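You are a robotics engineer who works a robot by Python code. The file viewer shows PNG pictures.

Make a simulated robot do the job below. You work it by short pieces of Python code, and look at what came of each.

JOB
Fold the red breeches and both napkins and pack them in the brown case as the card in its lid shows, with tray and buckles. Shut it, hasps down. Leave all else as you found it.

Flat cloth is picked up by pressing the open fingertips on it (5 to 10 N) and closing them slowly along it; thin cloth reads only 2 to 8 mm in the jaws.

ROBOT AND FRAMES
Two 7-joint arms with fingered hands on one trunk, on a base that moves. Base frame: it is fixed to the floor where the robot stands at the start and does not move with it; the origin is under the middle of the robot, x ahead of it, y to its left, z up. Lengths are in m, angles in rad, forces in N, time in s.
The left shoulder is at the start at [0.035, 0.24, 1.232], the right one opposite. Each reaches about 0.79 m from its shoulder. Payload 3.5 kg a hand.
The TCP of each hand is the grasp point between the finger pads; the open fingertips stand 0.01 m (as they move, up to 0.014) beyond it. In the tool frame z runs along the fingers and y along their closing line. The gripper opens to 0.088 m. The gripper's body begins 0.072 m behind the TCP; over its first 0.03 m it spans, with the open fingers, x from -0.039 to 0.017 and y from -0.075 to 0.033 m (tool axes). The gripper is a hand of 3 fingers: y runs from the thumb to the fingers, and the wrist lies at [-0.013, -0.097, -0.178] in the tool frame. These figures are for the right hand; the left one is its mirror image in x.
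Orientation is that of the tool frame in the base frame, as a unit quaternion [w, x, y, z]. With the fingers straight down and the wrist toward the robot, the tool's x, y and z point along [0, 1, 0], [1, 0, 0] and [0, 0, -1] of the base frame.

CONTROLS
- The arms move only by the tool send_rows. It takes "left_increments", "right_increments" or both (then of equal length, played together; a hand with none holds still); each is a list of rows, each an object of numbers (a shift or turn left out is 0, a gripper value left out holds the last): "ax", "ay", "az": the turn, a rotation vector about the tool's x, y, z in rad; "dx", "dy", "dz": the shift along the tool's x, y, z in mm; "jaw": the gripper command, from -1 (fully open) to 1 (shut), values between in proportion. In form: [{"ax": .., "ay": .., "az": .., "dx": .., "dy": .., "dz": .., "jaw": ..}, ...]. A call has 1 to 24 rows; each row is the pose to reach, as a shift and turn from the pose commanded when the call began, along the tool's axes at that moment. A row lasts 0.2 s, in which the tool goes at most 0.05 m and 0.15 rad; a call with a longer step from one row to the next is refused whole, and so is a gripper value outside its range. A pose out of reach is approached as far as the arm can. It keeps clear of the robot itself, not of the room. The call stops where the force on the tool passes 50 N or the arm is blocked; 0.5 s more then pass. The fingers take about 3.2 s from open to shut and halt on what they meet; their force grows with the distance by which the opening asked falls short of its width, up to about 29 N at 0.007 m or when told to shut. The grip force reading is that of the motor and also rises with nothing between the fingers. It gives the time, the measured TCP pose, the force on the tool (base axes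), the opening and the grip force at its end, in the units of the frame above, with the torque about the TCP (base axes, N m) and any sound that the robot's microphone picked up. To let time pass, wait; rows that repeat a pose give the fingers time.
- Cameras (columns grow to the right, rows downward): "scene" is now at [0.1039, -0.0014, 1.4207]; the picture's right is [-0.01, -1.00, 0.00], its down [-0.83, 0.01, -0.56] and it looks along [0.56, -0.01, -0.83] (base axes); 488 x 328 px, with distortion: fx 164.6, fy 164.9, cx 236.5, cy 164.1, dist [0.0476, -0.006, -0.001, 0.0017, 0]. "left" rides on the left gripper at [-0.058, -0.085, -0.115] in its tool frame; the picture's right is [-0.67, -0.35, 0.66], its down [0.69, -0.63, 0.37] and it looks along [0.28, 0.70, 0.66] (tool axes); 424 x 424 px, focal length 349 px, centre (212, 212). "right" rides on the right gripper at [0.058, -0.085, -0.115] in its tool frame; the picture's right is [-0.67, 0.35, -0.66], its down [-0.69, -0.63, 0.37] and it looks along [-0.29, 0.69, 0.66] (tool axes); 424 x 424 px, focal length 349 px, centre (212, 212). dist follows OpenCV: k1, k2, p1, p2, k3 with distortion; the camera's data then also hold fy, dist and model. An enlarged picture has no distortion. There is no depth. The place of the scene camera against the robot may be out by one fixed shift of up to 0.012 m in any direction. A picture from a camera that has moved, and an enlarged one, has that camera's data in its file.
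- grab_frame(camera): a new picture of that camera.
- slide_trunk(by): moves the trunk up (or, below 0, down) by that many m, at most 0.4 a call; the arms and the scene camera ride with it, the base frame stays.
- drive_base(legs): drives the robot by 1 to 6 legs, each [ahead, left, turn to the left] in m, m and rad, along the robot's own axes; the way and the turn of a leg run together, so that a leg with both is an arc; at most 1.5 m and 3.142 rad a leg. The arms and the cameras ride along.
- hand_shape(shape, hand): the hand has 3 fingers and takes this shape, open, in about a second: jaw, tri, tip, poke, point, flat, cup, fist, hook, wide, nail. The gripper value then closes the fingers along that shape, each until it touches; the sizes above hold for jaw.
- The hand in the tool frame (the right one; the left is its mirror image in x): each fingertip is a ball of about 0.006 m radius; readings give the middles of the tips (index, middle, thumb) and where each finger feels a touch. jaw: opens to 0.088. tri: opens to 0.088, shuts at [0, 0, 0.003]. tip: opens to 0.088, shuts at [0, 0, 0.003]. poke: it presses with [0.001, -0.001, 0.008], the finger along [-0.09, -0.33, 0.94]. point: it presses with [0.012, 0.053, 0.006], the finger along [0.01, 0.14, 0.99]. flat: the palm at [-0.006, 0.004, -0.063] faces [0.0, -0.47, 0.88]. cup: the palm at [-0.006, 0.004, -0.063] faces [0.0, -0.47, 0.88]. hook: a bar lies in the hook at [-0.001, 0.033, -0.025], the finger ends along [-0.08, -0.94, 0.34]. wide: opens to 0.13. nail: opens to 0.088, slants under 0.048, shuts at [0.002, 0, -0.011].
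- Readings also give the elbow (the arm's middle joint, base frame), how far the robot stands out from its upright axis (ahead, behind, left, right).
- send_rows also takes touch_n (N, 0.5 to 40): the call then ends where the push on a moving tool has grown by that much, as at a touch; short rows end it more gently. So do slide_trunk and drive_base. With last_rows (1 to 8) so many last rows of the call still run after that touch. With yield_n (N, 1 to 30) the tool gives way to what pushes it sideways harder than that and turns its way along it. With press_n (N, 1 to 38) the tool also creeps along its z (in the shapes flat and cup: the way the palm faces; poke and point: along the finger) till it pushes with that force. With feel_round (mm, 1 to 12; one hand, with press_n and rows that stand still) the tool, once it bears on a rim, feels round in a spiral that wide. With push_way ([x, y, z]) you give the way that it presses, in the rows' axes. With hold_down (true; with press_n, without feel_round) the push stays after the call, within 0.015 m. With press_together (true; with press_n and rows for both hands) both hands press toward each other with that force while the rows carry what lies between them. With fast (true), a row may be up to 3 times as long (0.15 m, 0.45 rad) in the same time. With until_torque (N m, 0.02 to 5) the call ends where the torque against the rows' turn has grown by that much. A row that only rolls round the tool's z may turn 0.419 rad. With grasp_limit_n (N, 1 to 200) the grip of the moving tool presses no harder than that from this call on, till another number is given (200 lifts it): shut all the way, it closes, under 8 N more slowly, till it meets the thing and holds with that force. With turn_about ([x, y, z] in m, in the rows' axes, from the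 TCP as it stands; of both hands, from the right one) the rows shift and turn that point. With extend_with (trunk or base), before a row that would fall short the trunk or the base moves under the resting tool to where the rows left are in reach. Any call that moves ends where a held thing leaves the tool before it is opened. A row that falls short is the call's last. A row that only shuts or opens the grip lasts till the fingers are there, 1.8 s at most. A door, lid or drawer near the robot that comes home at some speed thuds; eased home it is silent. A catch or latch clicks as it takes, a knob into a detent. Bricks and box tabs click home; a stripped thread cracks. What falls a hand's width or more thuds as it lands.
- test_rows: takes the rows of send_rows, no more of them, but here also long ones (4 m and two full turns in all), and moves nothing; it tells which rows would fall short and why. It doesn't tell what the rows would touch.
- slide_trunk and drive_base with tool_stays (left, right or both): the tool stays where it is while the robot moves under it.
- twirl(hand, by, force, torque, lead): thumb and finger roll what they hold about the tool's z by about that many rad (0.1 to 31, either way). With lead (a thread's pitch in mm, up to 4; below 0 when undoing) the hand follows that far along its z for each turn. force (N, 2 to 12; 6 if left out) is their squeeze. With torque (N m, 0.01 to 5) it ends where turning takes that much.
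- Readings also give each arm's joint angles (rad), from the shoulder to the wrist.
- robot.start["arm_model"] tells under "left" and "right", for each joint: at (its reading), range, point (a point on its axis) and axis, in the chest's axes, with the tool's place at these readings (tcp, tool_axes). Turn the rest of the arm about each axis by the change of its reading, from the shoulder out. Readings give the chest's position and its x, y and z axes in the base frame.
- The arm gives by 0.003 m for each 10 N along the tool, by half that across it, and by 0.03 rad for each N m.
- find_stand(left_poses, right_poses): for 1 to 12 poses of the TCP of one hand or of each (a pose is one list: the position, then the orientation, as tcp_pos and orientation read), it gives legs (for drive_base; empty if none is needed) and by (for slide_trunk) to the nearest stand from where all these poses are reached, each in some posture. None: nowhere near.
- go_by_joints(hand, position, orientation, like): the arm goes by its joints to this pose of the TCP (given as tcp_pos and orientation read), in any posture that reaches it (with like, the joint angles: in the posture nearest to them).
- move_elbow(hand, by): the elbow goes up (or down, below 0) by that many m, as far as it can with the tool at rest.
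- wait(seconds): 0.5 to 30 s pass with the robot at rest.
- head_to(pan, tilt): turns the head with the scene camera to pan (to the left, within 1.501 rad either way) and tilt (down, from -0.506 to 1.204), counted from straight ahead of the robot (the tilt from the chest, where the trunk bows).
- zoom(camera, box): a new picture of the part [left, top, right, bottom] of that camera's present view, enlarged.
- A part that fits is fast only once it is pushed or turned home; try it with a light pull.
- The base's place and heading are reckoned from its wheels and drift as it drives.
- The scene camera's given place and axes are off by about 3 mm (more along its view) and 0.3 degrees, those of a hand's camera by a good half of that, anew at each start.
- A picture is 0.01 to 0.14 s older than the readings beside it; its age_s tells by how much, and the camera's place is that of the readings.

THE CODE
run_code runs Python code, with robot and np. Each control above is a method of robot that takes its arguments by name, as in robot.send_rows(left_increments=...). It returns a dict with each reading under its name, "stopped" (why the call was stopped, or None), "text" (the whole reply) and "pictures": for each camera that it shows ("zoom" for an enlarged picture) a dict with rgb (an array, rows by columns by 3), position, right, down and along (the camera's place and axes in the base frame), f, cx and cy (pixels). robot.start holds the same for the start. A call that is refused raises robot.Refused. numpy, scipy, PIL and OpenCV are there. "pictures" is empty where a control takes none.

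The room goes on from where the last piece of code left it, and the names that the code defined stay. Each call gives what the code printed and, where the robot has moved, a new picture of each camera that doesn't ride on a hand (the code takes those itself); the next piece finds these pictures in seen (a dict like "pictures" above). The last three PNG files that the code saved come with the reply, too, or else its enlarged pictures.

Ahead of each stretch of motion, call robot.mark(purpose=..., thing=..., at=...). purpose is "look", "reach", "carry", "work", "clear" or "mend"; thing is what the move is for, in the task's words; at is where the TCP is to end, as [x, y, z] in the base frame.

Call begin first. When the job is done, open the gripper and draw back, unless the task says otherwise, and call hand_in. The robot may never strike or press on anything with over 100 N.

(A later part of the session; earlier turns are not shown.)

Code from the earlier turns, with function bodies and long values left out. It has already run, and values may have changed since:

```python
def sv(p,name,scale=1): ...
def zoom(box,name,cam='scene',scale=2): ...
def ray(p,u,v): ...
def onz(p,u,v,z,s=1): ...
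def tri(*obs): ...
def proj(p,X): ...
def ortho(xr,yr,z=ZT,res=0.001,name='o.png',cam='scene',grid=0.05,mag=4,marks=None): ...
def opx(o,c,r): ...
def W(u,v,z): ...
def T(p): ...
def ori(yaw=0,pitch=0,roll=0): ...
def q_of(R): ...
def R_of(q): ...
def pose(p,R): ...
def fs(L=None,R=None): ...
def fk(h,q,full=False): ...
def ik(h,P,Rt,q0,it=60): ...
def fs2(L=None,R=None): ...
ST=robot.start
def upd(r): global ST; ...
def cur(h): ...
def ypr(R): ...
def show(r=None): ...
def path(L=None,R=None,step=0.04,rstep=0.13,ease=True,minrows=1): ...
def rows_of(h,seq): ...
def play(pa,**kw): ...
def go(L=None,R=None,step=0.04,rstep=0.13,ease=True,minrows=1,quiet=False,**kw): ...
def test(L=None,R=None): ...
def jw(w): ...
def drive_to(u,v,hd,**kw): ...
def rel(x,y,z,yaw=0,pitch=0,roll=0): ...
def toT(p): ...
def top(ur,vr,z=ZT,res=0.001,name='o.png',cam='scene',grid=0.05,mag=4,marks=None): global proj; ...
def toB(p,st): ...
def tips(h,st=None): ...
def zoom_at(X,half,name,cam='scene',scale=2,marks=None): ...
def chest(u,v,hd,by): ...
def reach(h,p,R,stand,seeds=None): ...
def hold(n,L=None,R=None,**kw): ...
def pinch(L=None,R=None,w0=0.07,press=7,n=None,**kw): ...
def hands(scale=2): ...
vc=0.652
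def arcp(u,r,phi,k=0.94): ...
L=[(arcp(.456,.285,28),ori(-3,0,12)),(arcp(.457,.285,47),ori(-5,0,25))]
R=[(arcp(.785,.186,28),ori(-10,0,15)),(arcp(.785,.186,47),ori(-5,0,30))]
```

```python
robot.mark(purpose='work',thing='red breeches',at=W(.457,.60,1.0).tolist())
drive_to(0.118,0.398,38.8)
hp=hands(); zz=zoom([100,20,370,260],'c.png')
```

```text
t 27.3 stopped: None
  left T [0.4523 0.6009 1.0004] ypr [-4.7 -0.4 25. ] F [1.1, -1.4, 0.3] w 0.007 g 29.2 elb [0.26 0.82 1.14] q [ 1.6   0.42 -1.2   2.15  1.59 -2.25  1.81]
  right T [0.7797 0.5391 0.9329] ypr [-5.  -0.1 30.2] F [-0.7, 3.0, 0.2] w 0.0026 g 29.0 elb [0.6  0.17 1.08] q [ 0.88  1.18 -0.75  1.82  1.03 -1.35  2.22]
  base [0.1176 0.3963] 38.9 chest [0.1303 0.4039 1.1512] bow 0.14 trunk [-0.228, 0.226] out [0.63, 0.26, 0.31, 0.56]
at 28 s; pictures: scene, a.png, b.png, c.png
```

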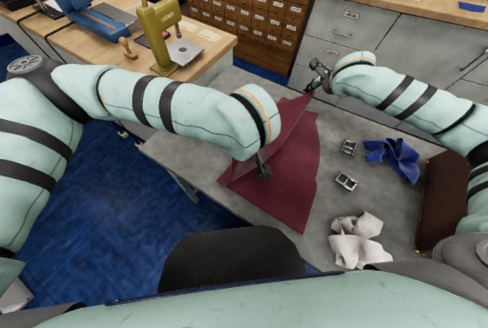

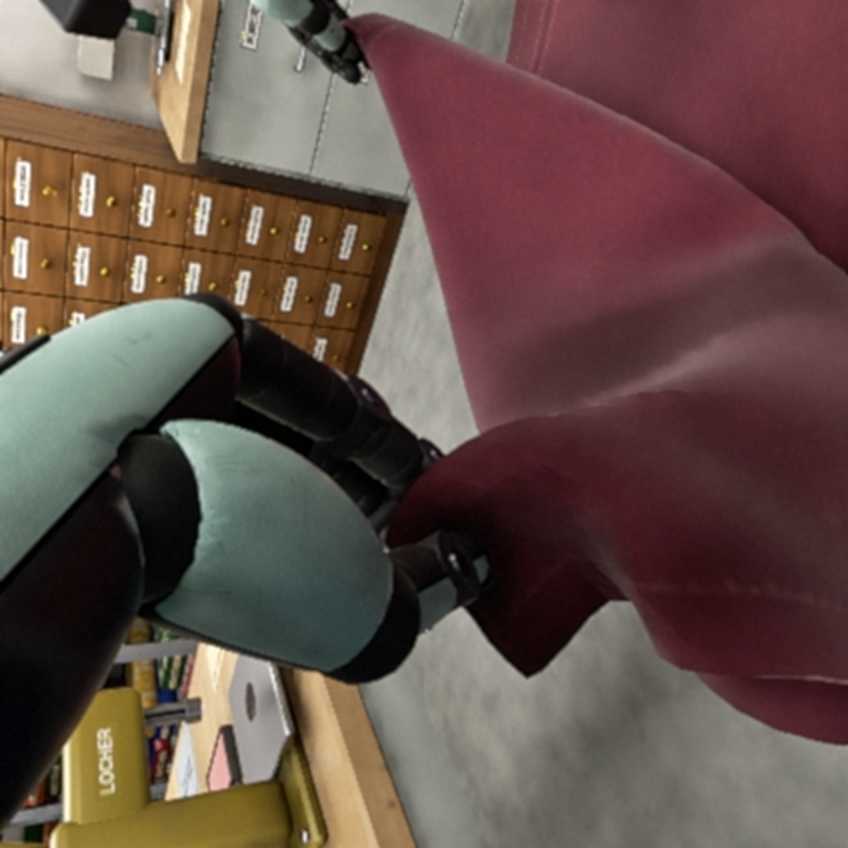

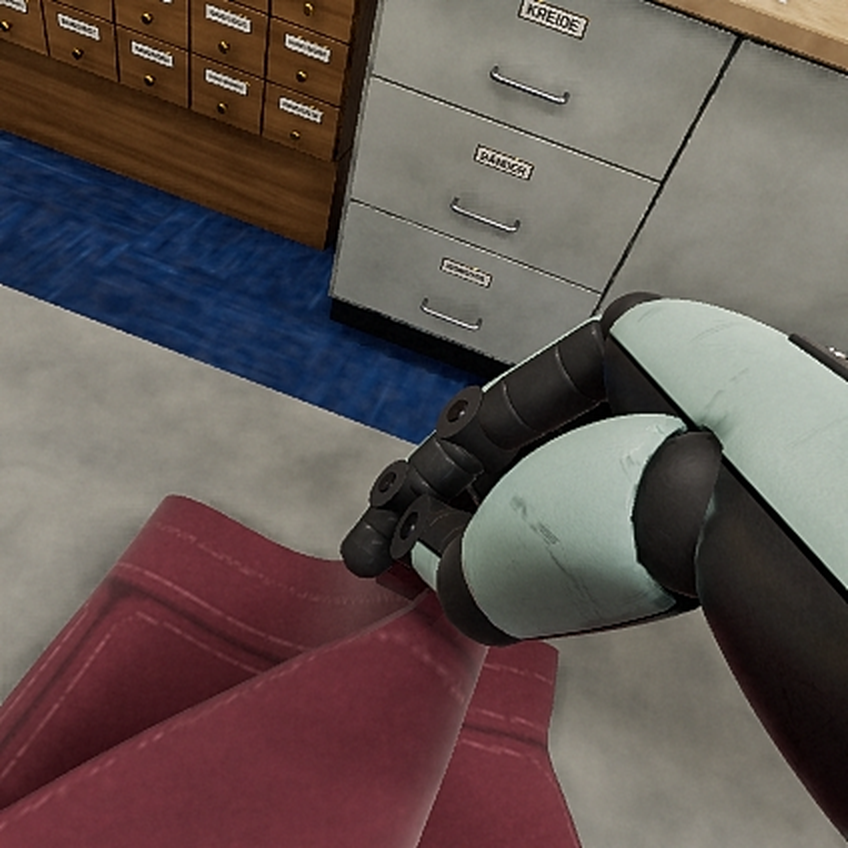

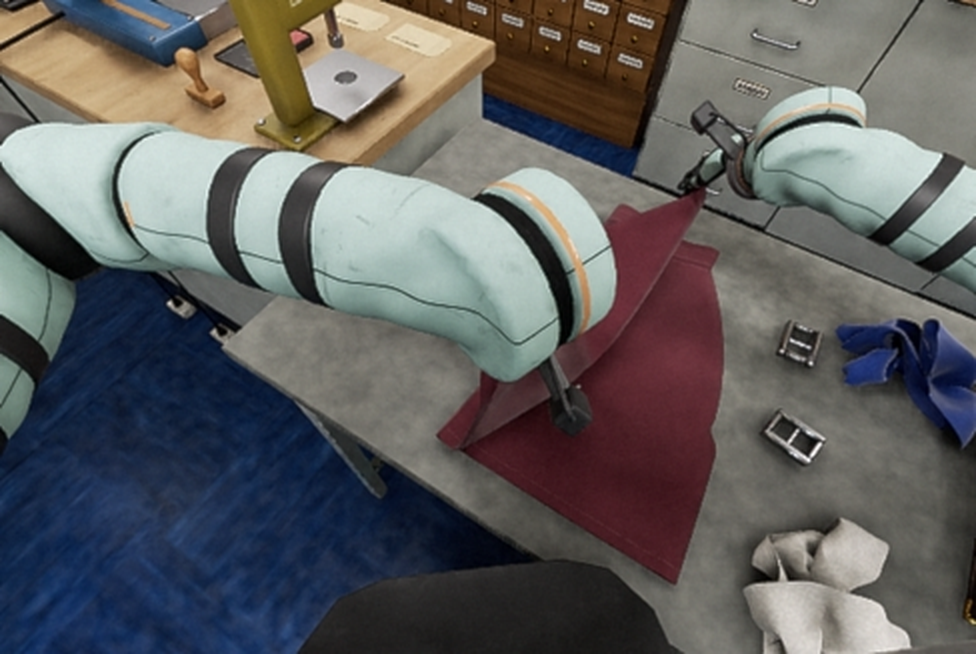

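```python
o=top([0.28,1.0],[0.1,0.9],name='a.png')
L=[(W(.455,.47,.96),ori(-10,0,35)),(W(.455,.385,.87),ori(-10,0,42)),(W(.455,.365,.835),ori(-10,0,42))]
R=[(W(.785,.505,.90),ori(0,0,45)),(W(.785,.47,.85),ori(5,0,55)),(W(.785,.46,.83),ori(5,0,58))]
test(L,R)
for st in [(0.118,0.396,39,-.08),(0.115,0.30,42,-.08),(0.115,0.27,42,-.08),(0.115,0.25,45,-.08)]:
    print(st,'\n',reach('left',*L[-1],st),'\n',reach('right',*R[-1],st),'\n',reach('right',*cur('right'),st))
```

```text
9 rows: left hand would fall short: row 5, 6, 7, 8, 9 (row 5: the arm would meet the robot's body; short by 0.017 m and 0.017 rad; no clear posture reaches the last pose from here; it does with the base -0.071 m ahead and -0.071 to the left; it does with the tool turned by [-0.489, 0.175, 0.0] rad about the base axes; with extend_with the robot looks for a place from which the rows are in reach)
left fingertips at the last pose, as now bent (base frame): [[0.518, 0.282, 0.83], [0.519, 0.291, 0.838], [0.506, 0.286, 0.835]]
right fingertips at the last pose, as now bent (base frame): [[0.847, 0.33, 0.835], [0.857, 0.325, 0.821], [0.858, 0.323, 0.833]]
(0.118, 0.396, 39, -0.08) 
 None 
 (0.7, np.float64(0.456), 0.96, 0.178, array([0.46, 0.13, 0.91]), array([ 0.2 ,  0.65,  0.09,  1.56,  1.28, -0.69,  0.89])) 
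 (0.7, np.float64(0.419), 0.73, 0.209, array([0.58, 0.18, 1.02]), array([ 0.72,  0.97, -0.43,  1.78,  0.99, -1.51,  2.05]))
(0.115, 0.3, 42, -0.08) 
 (np.float64(0.24), np.float64(0.454), 0.15, 0.015, array([0.25, 0.55, 0.98]), array([ 1.16, -0.25, -1.55,  1.59,  0.92, -2.36,  1.64])) 
 (0.7, np.float64(0.469), 1.02, 0.168, array([0.49, 0.1 , 0.91]), array([ 0.34,  0.62, -0.04,  1.49,  0.97, -0.63,  1.16])) 
 (0.7, np.float64(0.463), 0.88, 0.193, array([0.6 , 0.18, 1.03]), array([ 0.92,  0.85, -0.59,  1.58,  0.94, -1.52,  2.13]))
(0.115, 0.27, 42, -0.08) 
 (np.float64(0.39), np.float64(0.439), 0.25, 0.023, array([0.26, 0.55, 0.99]), array([ 1.22, -0.15, -1.56,  1.67,  0.95, -2.33,  1.66])) 
 (0.7, np.float64(0.479), 0.99, 0.162, array([0.5 , 0.09, 0.91]), array([ 0.41,  0.59, -0.09,  1.45,  0.89, -0.62,  1.22])) 
 (0.7, np.float64(0.482), 0.87, 0.185, array([0.6 , 0.17, 1.03]), array([ 1.  ,  0.79, -0.64,  1.48,  0.91, -1.5 ,  2.13]))
(0.115, 0.25, 45, -0.08) 
 (np.float64(0.44), np.float64(0.436), 0.27, 0.028, array([0.24, 0.54, 0.99]), array([ 1.19, -0.13, -1.55,  1.69,  0.86, -2.25,  1.54])) 
 (0.7, np.float64(0.476), 1.0, 0.165, array([0.51, 0.08, 0.91]), array([ 0.38,  0.6 , -0.07,  1.46,  0.83, -0.62,  1.3 ])) 
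 (0.7, np.float64(0.483), 0.84, 0.188, array([0.61, 0.17, 1.04]), array([ 0.99,  0.81, -0.63,  1.47,  0.91, -1.51,  2.16]))
at 28 s; pictures: scene, a.png
```

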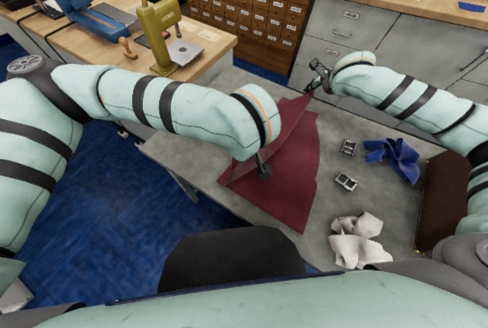

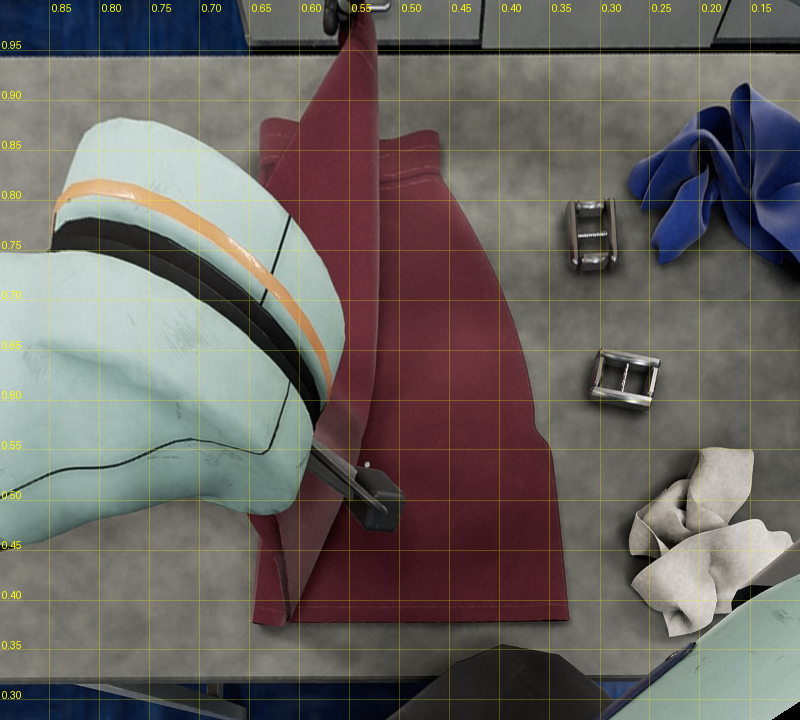

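```python
robot.mark(purpose='work',thing='red breeches',at=W(.457,.355,.835).tolist())
drive_to(0.112,0.26,42,tool_stays='both')
L=[(W(.455,.47,.965),ori(-10,0,35)),(W(.456,.385,.88),ori(-12,0,42)),(W(.458,.358,.84),ori(-12,0,42))]
R=[(W(.783,.505,.905),ori(0,0,36)),(W(.783,.465,.86),ori(5,0,42)),(W(.783,.447,.835),ori(5,0,45))]
test(L,R)
```

```text
t 31.7 stopped: None
  left T [0.4511 0.6019 1.0001] ypr [-4.3 -0.4 24.9] F [1.9, -0.8, 0.6] w 0.007 g 29.5 elb [0.15 0.74 1.1 ] q [ 1.36  0.67 -0.99  2.09  1.38 -1.95  1.21]
  right T [0.7792 0.5402 0.9329] ypr [-4.9  0.  30. ] F [-1.3, 2.0, -1.2] w 0.0026 g 28.8 elb [0.61 0.17 1.06] q [ 1.1   0.85 -0.82  1.46  0.97 -1.44  2.22]
  base [0.1099 0.2579] 41.9 chest [0.1234 0.2707 1.1506] bow 0.141 trunk [-0.228, 0.227] out [0.7, 0.26, 0.39, 0.48]
9 rows: every row is in reach
left fingertips at the last pose, as now bent (base frame): [[0.519, 0.275, 0.835], [0.521, 0.284, 0.843], [0.508, 0.278, 0.84]]
right fingertips at the last pose, as now bent (base frame): [[0.843, 0.318, 0.839], [0.852, 0.31, 0.827], [0.854, 0.311, 0.839]]
at 32 s; pictures: scene
```

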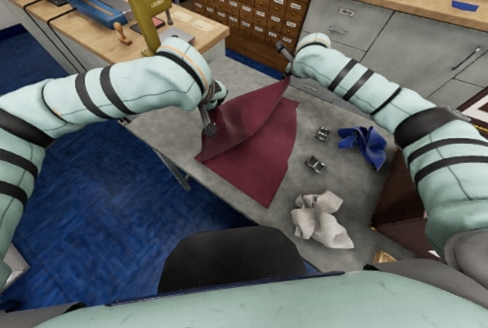

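```python
go(L,R,step=0.03)
hp=hands(); o=top([0.28,1.0],[0.1,0.9],name='c.png')
```

```text
t 35.1 stopped: None
  left T [0.457  0.3566 0.8392] ypr [-12.   -0.2  41.7] F [0.8, 0.5, 0.4] w 0.007 g 29.0 elb [0.27 0.55 1.03] q [ 1.38 -0.14 -1.63  1.7   1.06 -2.25  1.74]
  right T [0.7833 0.445  0.8355] ypr [ 5.2  0.3 45. ] F [1.5, 4.2, -1.3] w 0.0026 g 29.4 elb [0.58 0.05 1.02] q [ 0.65  1.04 -0.73  1.55  0.63 -0.64  2.01]
  base [0.11   0.2579] 41.9 chest [0.1227 0.2676 1.1515] bow 0.138 trunk [-0.228, 0.227] out [0.65, 0.26, 0.32, 0.55]
  > left joints allow a turn about the tool's z of: [1.745, -0.524]
  > right joints allow a turn about the tool's z of: [1.571, -1.745]
  > the right forearm leant on something, up to 22 N
at 35 s; pictures: scene, a.png, b.png, c.png
```

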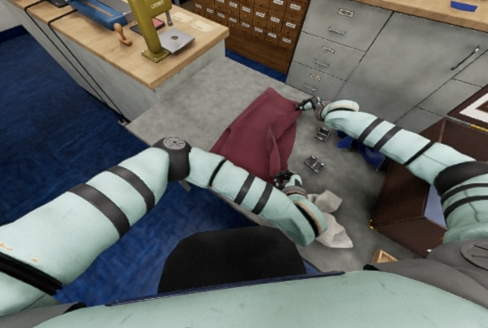

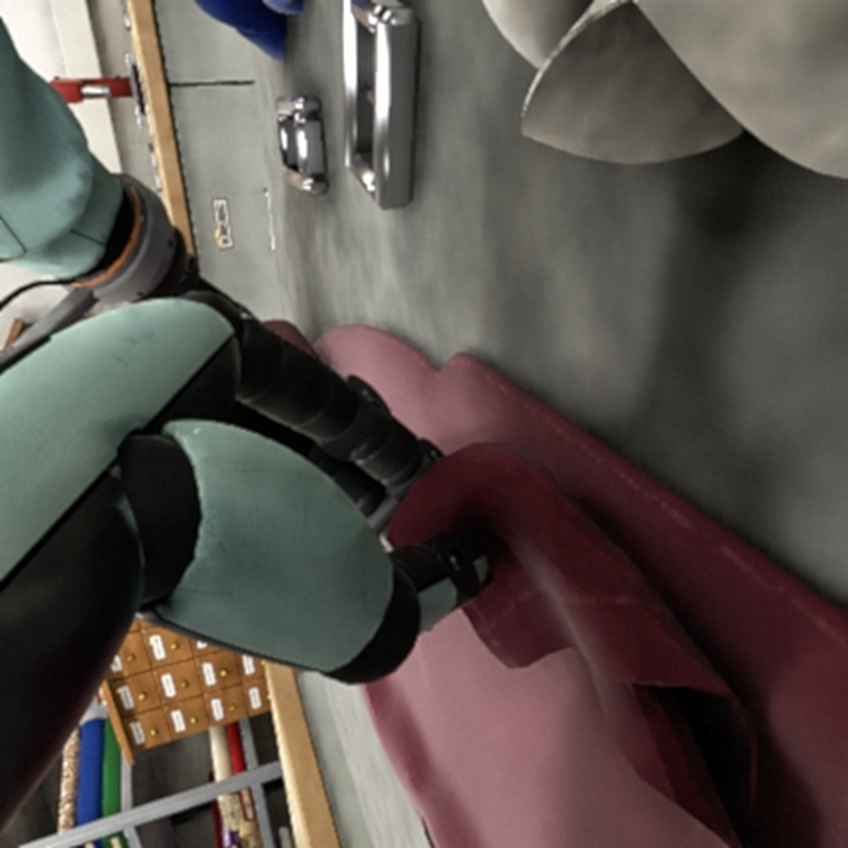

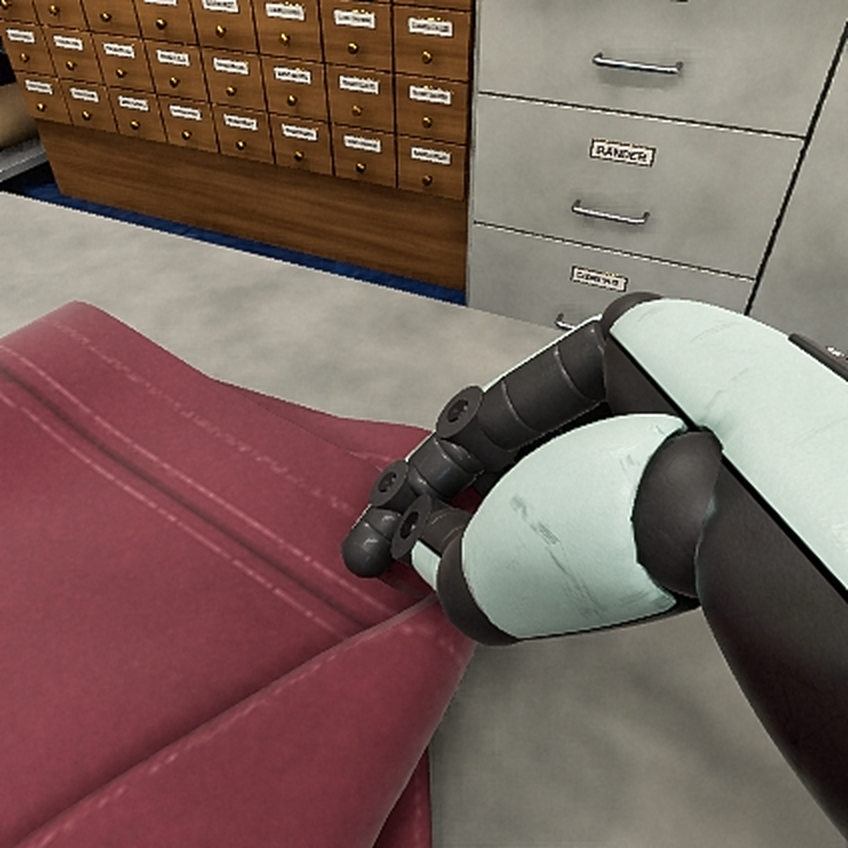

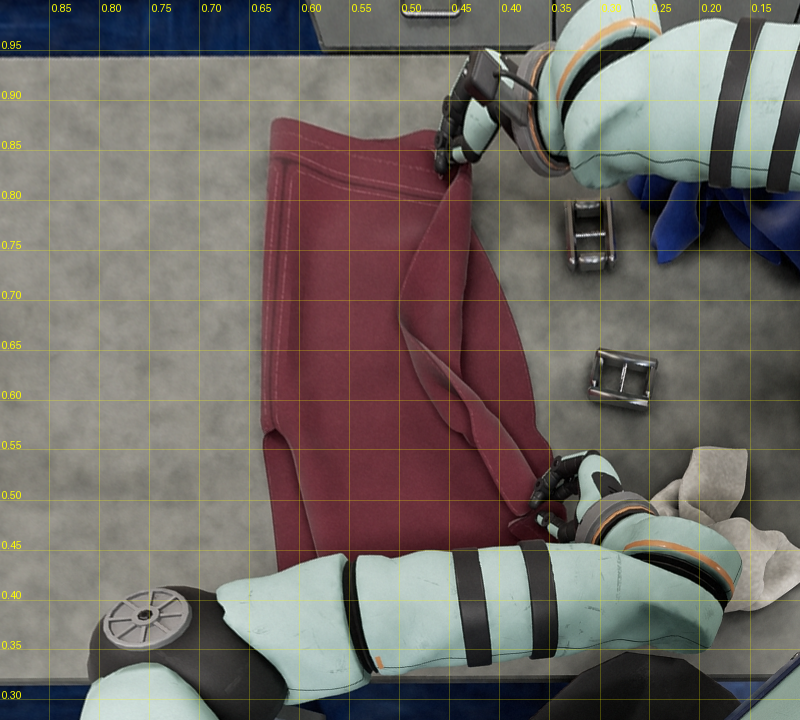

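```python
robot.mark(purpose='mend',thing='red breeches',at=W(.45,.54,1.0).tolist())
L=[(W(.453,.41,.92),ori(-12,0,40)),(W(.448,.53,1.01),ori(-10,0,40))]
R=[(W(.797,.49,.89),ori(3,0,30)),(W(.808,.575,.95),ori(0,0,30))]
test(L,R)
go(L,R,step=0.03)
hp=hands(); o=top([0.28,1.0],[-0.1,0.9],name='c.png')
```

```text
7 rows: every row is in reach
left fingertips at the last pose, as now bent (base frame): [[0.538, 0.446, 1.007], [0.539, 0.456, 1.015], [0.527, 0.45, 1.012]]
right fingertips at the last pose, as now bent (base frame): [[0.889, 0.443, 0.953], [0.897, 0.432, 0.943], [0.899, 0.435, 0.954]]
t 37.9 stopped: None
  left T [0.4489 0.5304 1.0119] ypr [-10.2  -0.   40.3] F [1.9, -1.5, -0.9] w 0.007 g 29.0 elb [0.22 0.7  1.13] q [ 1.55  0.48 -1.2   2.17  1.4  -2.26  1.49]
  right T [0.8083 0.5767 0.9496] ypr [ 0.  -0.2 30. ] F [-0.3, 2.2, -1.2] w 0.0026 g 28.6 elb [0.61 0.21 1.08] q [ 1.23  0.77 -0.85  1.19  1.02 -1.26  1.95]
  base [0.1099 0.258 ] 41.9 chest [0.1238 0.2702 1.1505] bow 0.141 trunk [-0.228, 0.227] out [0.75, 0.26, 0.32, 0.45]
  > left joints allow a turn about the tool's z of: [2.443, -0.873]
  > right joints allow a turn about the tool's z of: [0.873, -0.698]
  > the right forearm leant on something, up to 19 N
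at 38 s; pictures: scene, a.png, b.png, c.png
```

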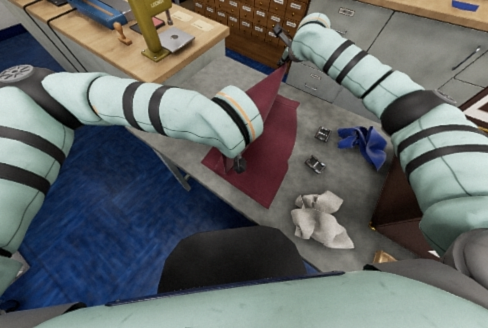

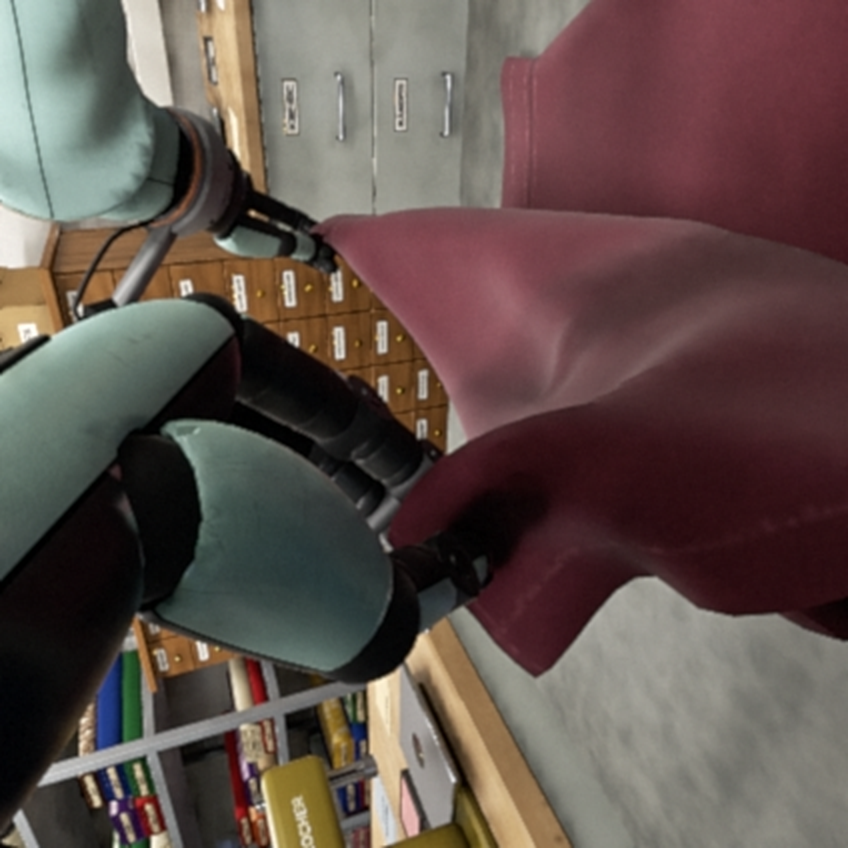

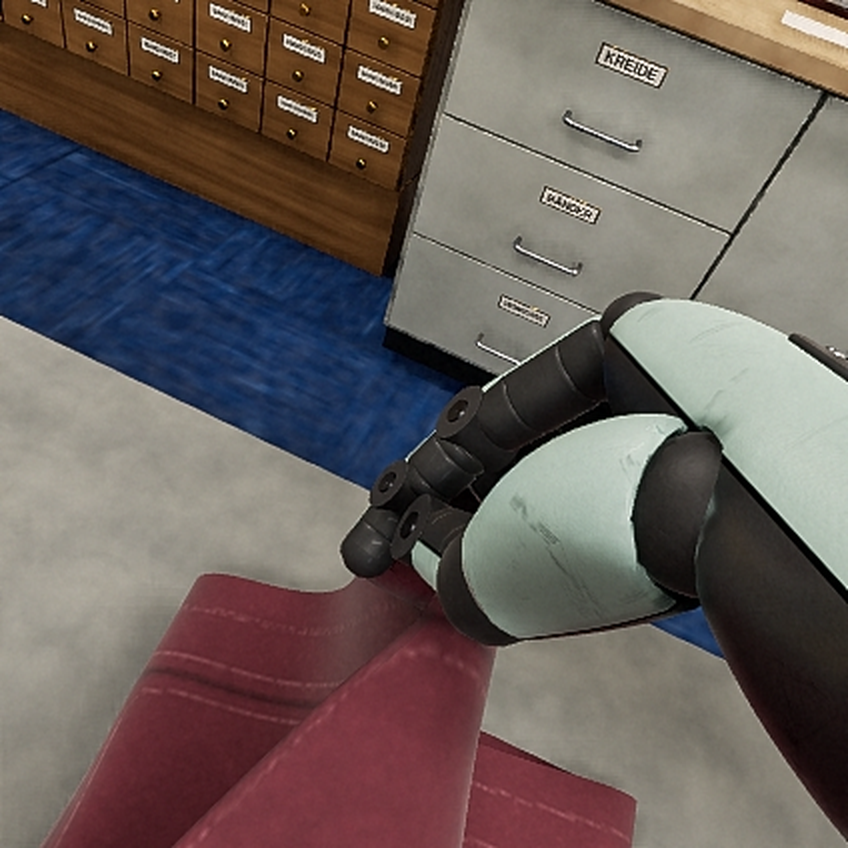

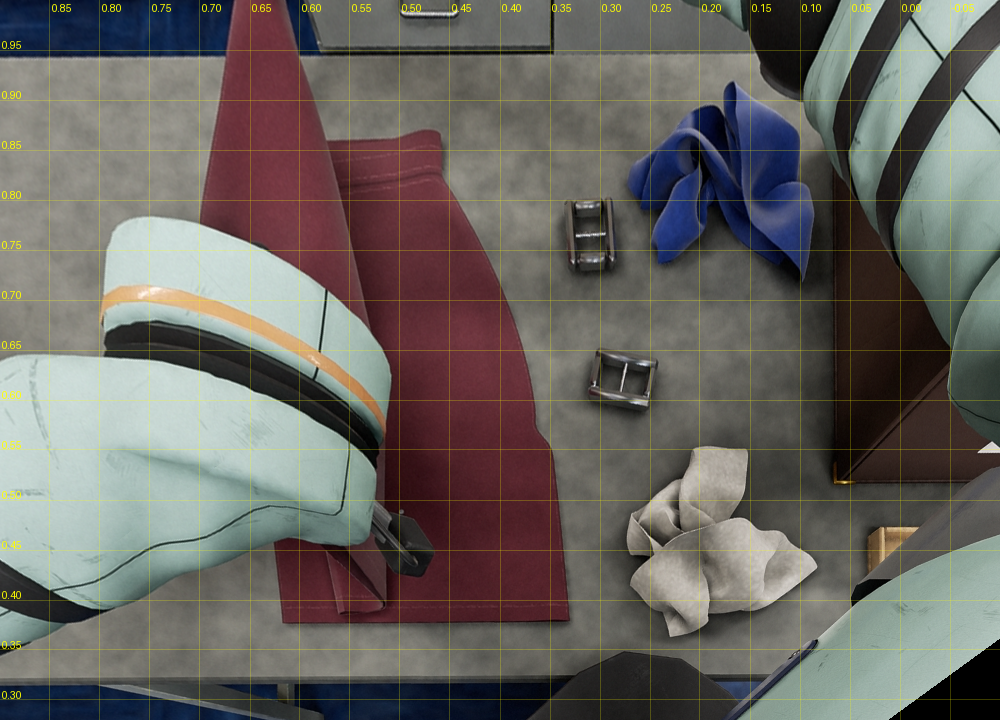

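```python
L=[(W(.448,.60,1.045),ori(-8,0,38)),(W(.448,.675,1.05),ori(-6,0,35))]
R=[(W(.806,.60,.965),ori(0,0,30)),(W(.804,.63,.975),ori(0,0,30))]
test(L,R)
robot.mark(purpose='mend',thing='red breeches',at=L[-1][0].tolist())
go(L,R,step=0.03)
hp=hands(); o=top([0.28,1.0],[0.1,0.9],name='c.png')
```

```text
5 rows: every row is in reach
left fingertips at the last pose, as now bent (base frame): [[0.56, 0.59, 1.045], [0.561, 0.6, 1.052], [0.549, 0.593, 1.05]]
right fingertips at the last pose, as now bent (base frame): [[0.893, 0.496, 0.978], [0.901, 0.485, 0.968], [0.904, 0.488, 0.979]]
t 40.6 stopped: None
  left T [0.4475 0.6745 1.0499] ypr [-6.1  0.2 35.2] F [1.8, -2.0, -0.9] w 0.007 g 29.5 elb [0.12 0.76 1.13] q [ 1.39  0.82 -0.91  2.07  1.36 -1.9   0.96]
  right T [0.8039 0.6297 0.9747] ypr [ 0.  -0.2 30. ] F [-1.0, 1.8, 0.2] w 0.0026 g 28.5 elb [0.59 0.26 1.1 ] q [ 1.37  0.62 -0.85  0.95  1.02 -1.26  1.89]
  base [0.1099 0.258 ] 41.9 chest [0.1235 0.2713 1.1502] bow 0.142 trunk [-0.228, 0.227] out [0.78, 0.26, 0.43, 0.39]
  > left joints allow a turn about the tool's z of: [2.269, -0.873]
  > right joints allow a turn about the tool's z of: [0.524, -0.698]
at 41 s; pictures: scene, a.png, b.png, c.png
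```

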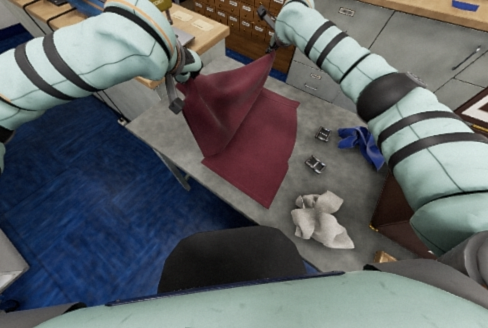

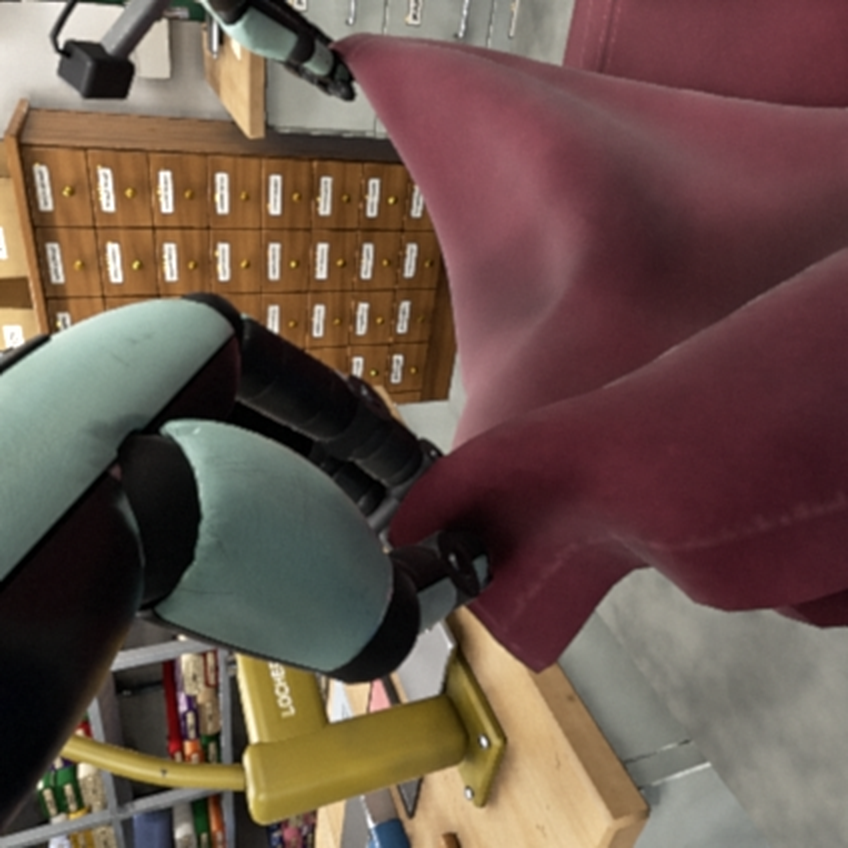

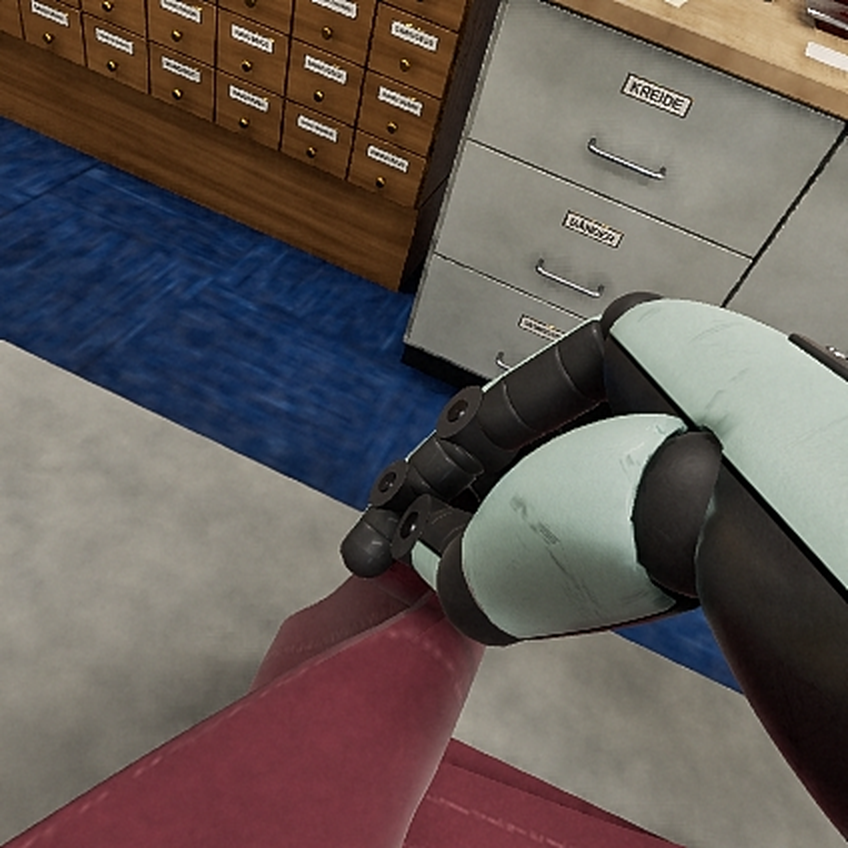

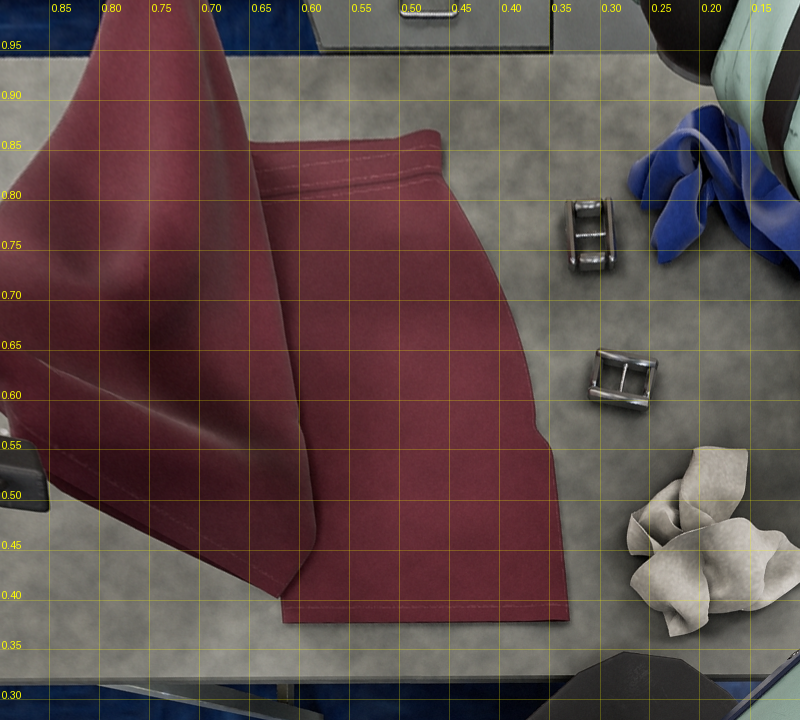

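```python
L=[(W(.448,.61,1.01),ori(-8,0,38)),(W(.45,.52,.95),ori(-10,0,42)),(W(.452,.445,.89),ori(-12,0,46)),(W(.452,.415,.865),ori(-12,0,48))]
R=[(W(.808,.595,.955),ori(0,0,30)),(W(.812,.54,.915),ori(0,0,30)),(W(.815,.495,.868),ori(0,0,30)),(W(.816,.478,.85),ori(0,0,30))]
test(L,R)
robot.mark(purpose='work',thing='red breeches',at=L[-1][0].tolist())
go(L,R,step=0.03)
hp=hands(); o=top([0.28,1.0],[0.1,0.9],name='c.png')
```

```text
9 rows: every row is in reach
left fingertips at the last pose, as now bent (base frame): [[0.524, 0.332, 0.86], [0.525, 0.341, 0.869], [0.512, 0.336, 0.865]]
right fingertips at the last pose, as now bent (base frame): [[0.881, 0.345, 0.854], [0.889, 0.333, 0.843], [0.891, 0.337, 0.855]]
t 44.7 stopped: None
  left T [0.4535 0.414  0.8654] ypr [-11.8  -0.1  47.6] F [1.2, -1.0, 0.8] w 0.007 g 29.1 elb [0.25 0.59 1.01] q [ 1.27  0.01 -1.53  1.85  1.   -2.41  1.62]
  right T [0.8157 0.4767 0.8502] ypr [-0. -0. 30.] F [0.2, 2.8, 0.3] w 0.0026 g 29.0 elb [0.6  0.12 1.04] q [ 0.94  0.96 -0.87  1.38  0.87 -1.02  1.98]
  base [0.1099 0.258 ] 41.9 chest [0.1237 0.2692 1.1504] bow 0.141 trunk [-0.228, 0.227] out [0.69, 0.26, 0.31, 0.51]
  > left joints allow a turn about the tool's z of: [2.094, -0.873]
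  > right joints allow a turn about the tool's z of: [1.396, -1.745]
at 45 s; pictures: scene, a.png, b.png, c.png
```

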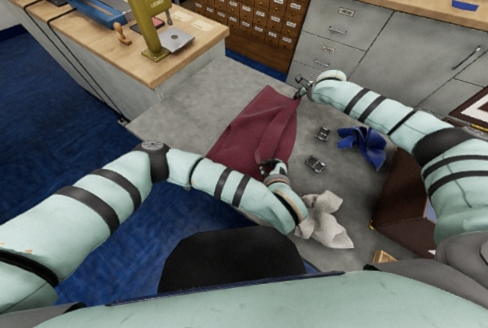

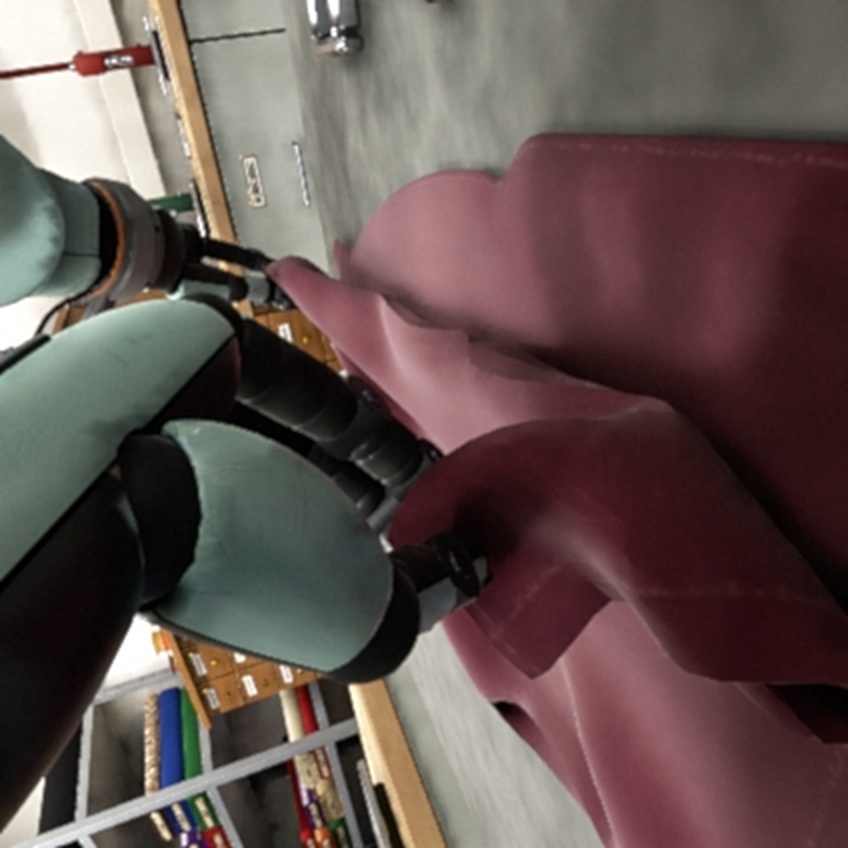

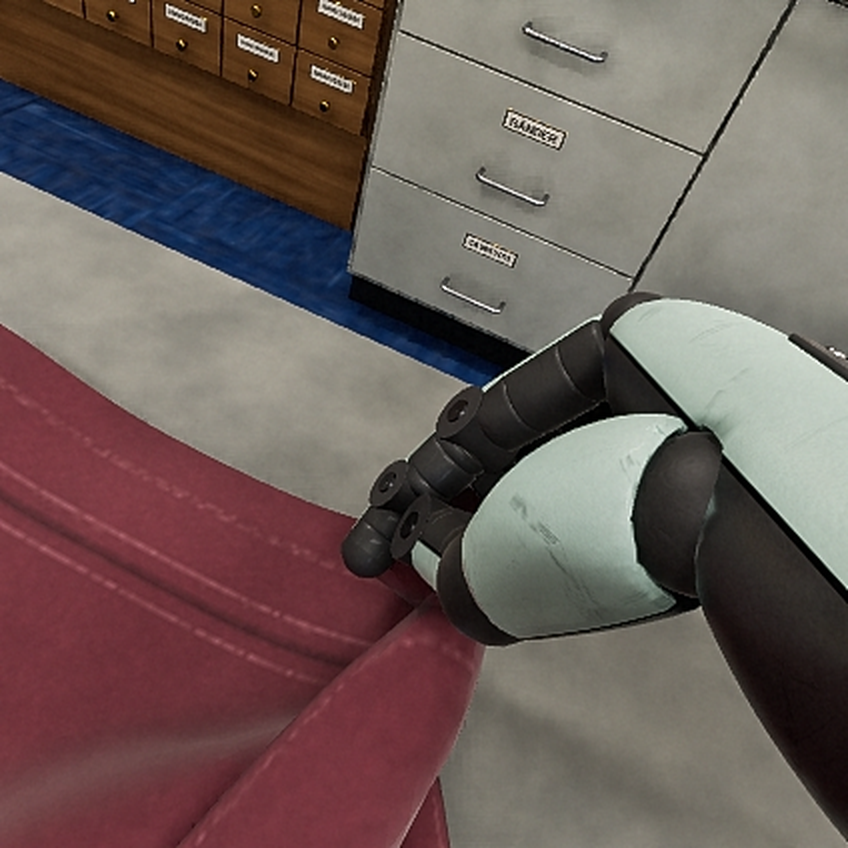

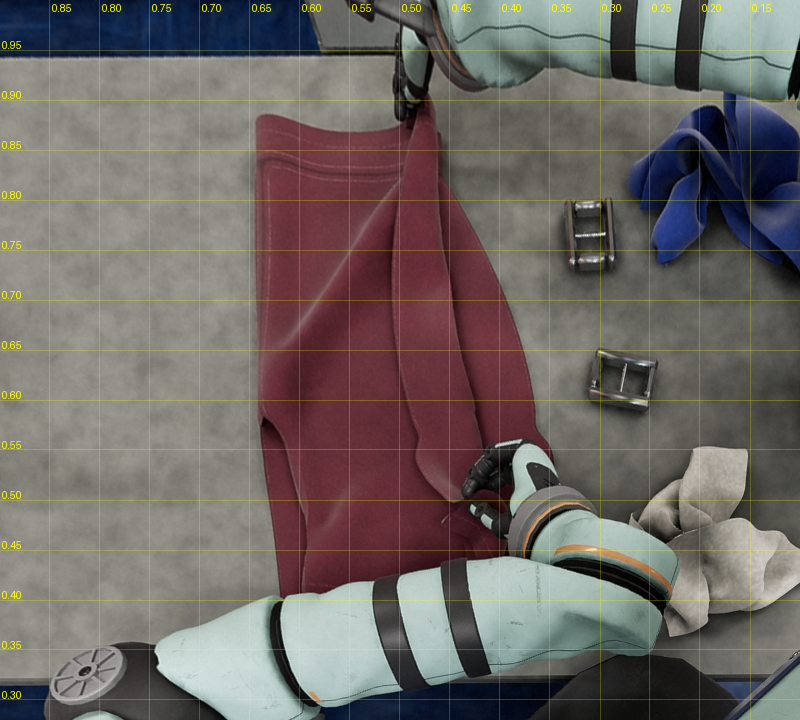

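```python
robot.mark(purpose='clear',thing='red breeches',at=W(.452,.40,.865).tolist())
j5=jw(0.05)
go(L=[(W(.452,.408,.862),ori(-12,0,48),j5)],R=[(W(.816,.472,.85),ori(0,0,30),j5)],minrows=9,ease=False)
hp=hands(); o=top([0.28,1.0],[0.1,0.9],name='c.png')
```

```text
t 46.7 stopped: None
  left T [0.4517 0.4093 0.8619] ypr [-12.6  -0.4  48.3] F [1.3, -1.3, 0.6] w 0.0499 g 0.1 elb [0.25 0.58 1.01] q [ 1.26 -0.01 -1.55  1.84  0.99 -2.42  1.62]
  right T [0.816  0.4721 0.8499] ypr [-0. -0. 30.] F [1.3, 3.6, 0.0] w 0.0499 g 0.1 elb [0.6  0.11 1.04] q [ 0.93  0.97 -0.87  1.4   0.87 -1.02  1.98]
  base [0.1099 0.258 ] 41.9 chest [0.1236 0.2692 1.1504] bow 0.141 trunk [-0.228, 0.227] out [0.7, 0.26, 0.31, 0.51]
  > left joints allow a turn about the tool's z of: [2.094, -0.873]
  > right joints allow a turn about the tool's z of: [1.396, -1.745]
at 47 s; pictures: scene, a.png, b.png, c.png
```

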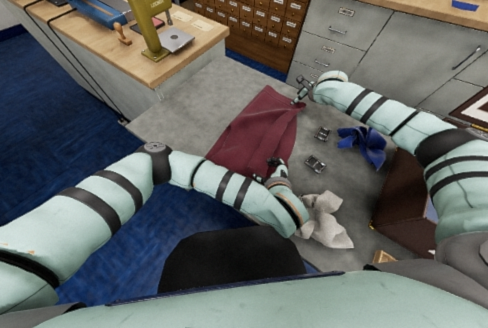

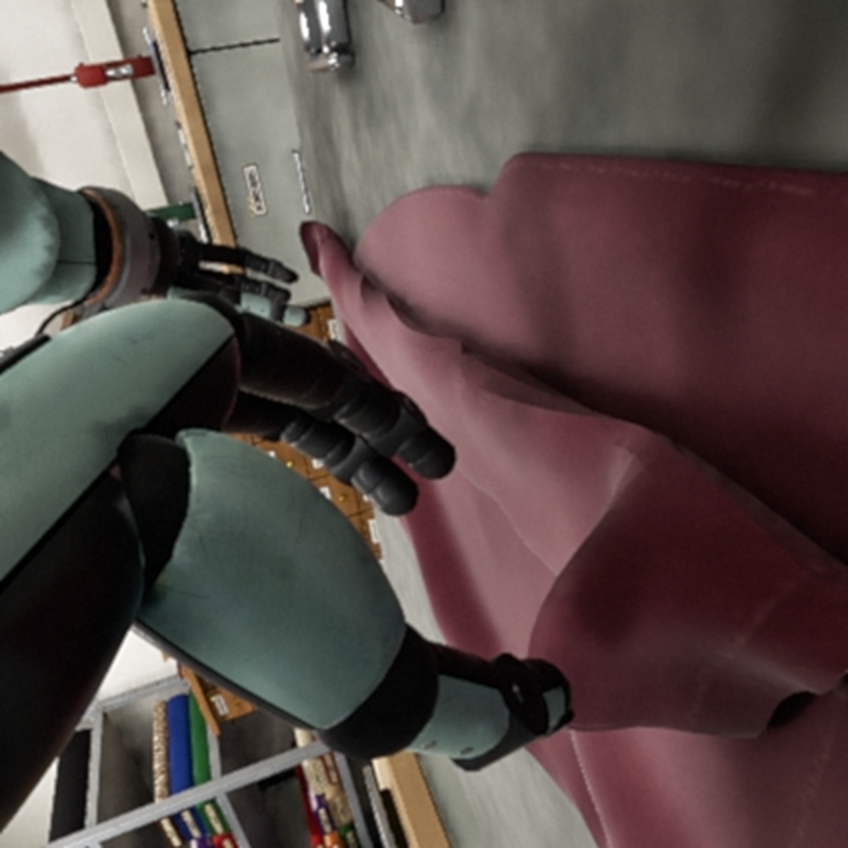

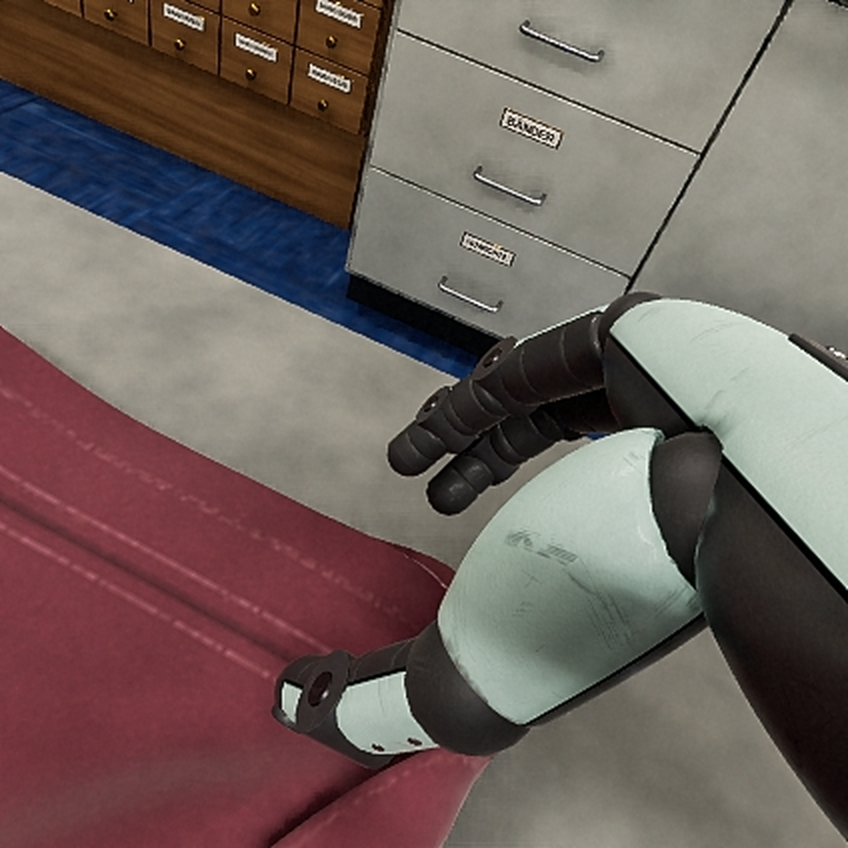

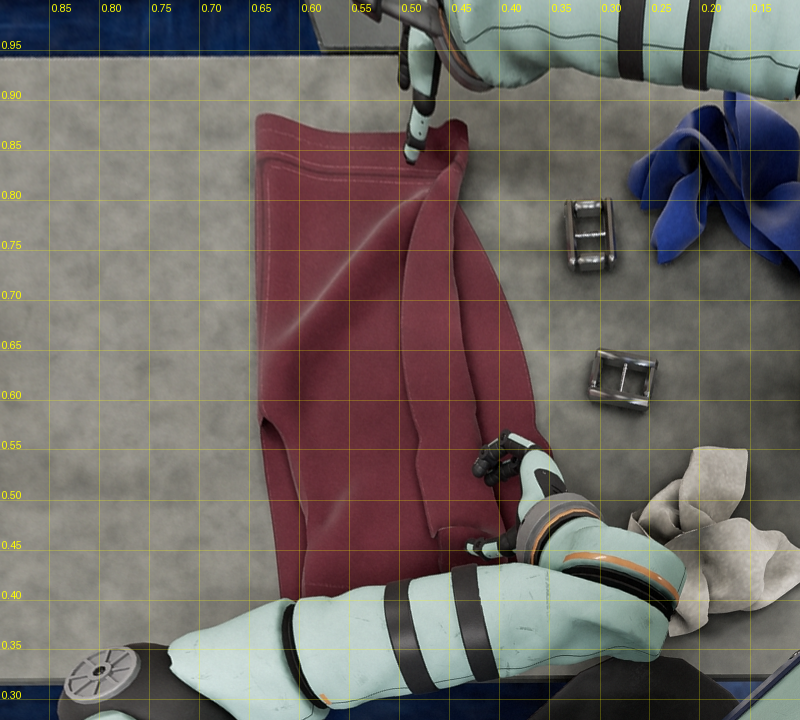

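```python
j8=jw(0.08)
L=[(W(.452,.43,.90),ori(-12,0,35),j8),(W(.45,.53,.88),ori(-10,0,0),j8)]
R=[(W(.79,.49,.885),ori(0,0,22),j8),(W(.68,.535,.88),ori(0,0,0),j8)]
test(L,R)
robot.mark(purpose='mend',thing='red breeches',at=L[-1][0].tolist())
go(L,R)
hp=hands(); o=top([0.28,1.0],[0.1,0.9],name='c.png')
```

```text
8 rows: every row is in reach
left fingertips at the last pose, as now bent (base frame): [[0.556, 0.436, 0.876], [0.561, 0.449, 0.876], [0.498, 0.461, 0.878]]
right fingertips at the last pose, as now bent (base frame): [[0.789, 0.42, 0.876], [0.787, 0.406, 0.877], [0.726, 0.426, 0.877]]
t 48.9 stopped: None
  left T [0.4488 0.5304 0.8803] ypr [-9.7  0.1  0.1] F [0.4, -1.2, -0.6] w 0.0803 g 0.1 elb [0.12 0.73 1.02] q [ 1.1   0.61 -1.06  2.    1.2  -1.42  1.01]
  right T [0.6802 0.5364 0.8803] ypr [-0.1  0.4 -0. ] F [0.2, 1.3, -0.8] w 0.0794 g 0.0 elb [0.59 0.23 1.06] q [ 1.23  0.66 -1.04  1.46  1.29 -2.06  2.37]
  base [0.1099 0.258 ] 41.9 chest [0.1233 0.2708 1.15  ] bow 0.141 trunk [-0.228, 0.227] out [0.65, 0.26, 0.4, 0.41]
  > left joints allow a turn about the tool's z of: [2.094, -1.222]
  > right joints allow a turn about the tool's z of: [0.524, -2.618]
at 49 s; pictures: scene, a.png, b.png, c.png
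```

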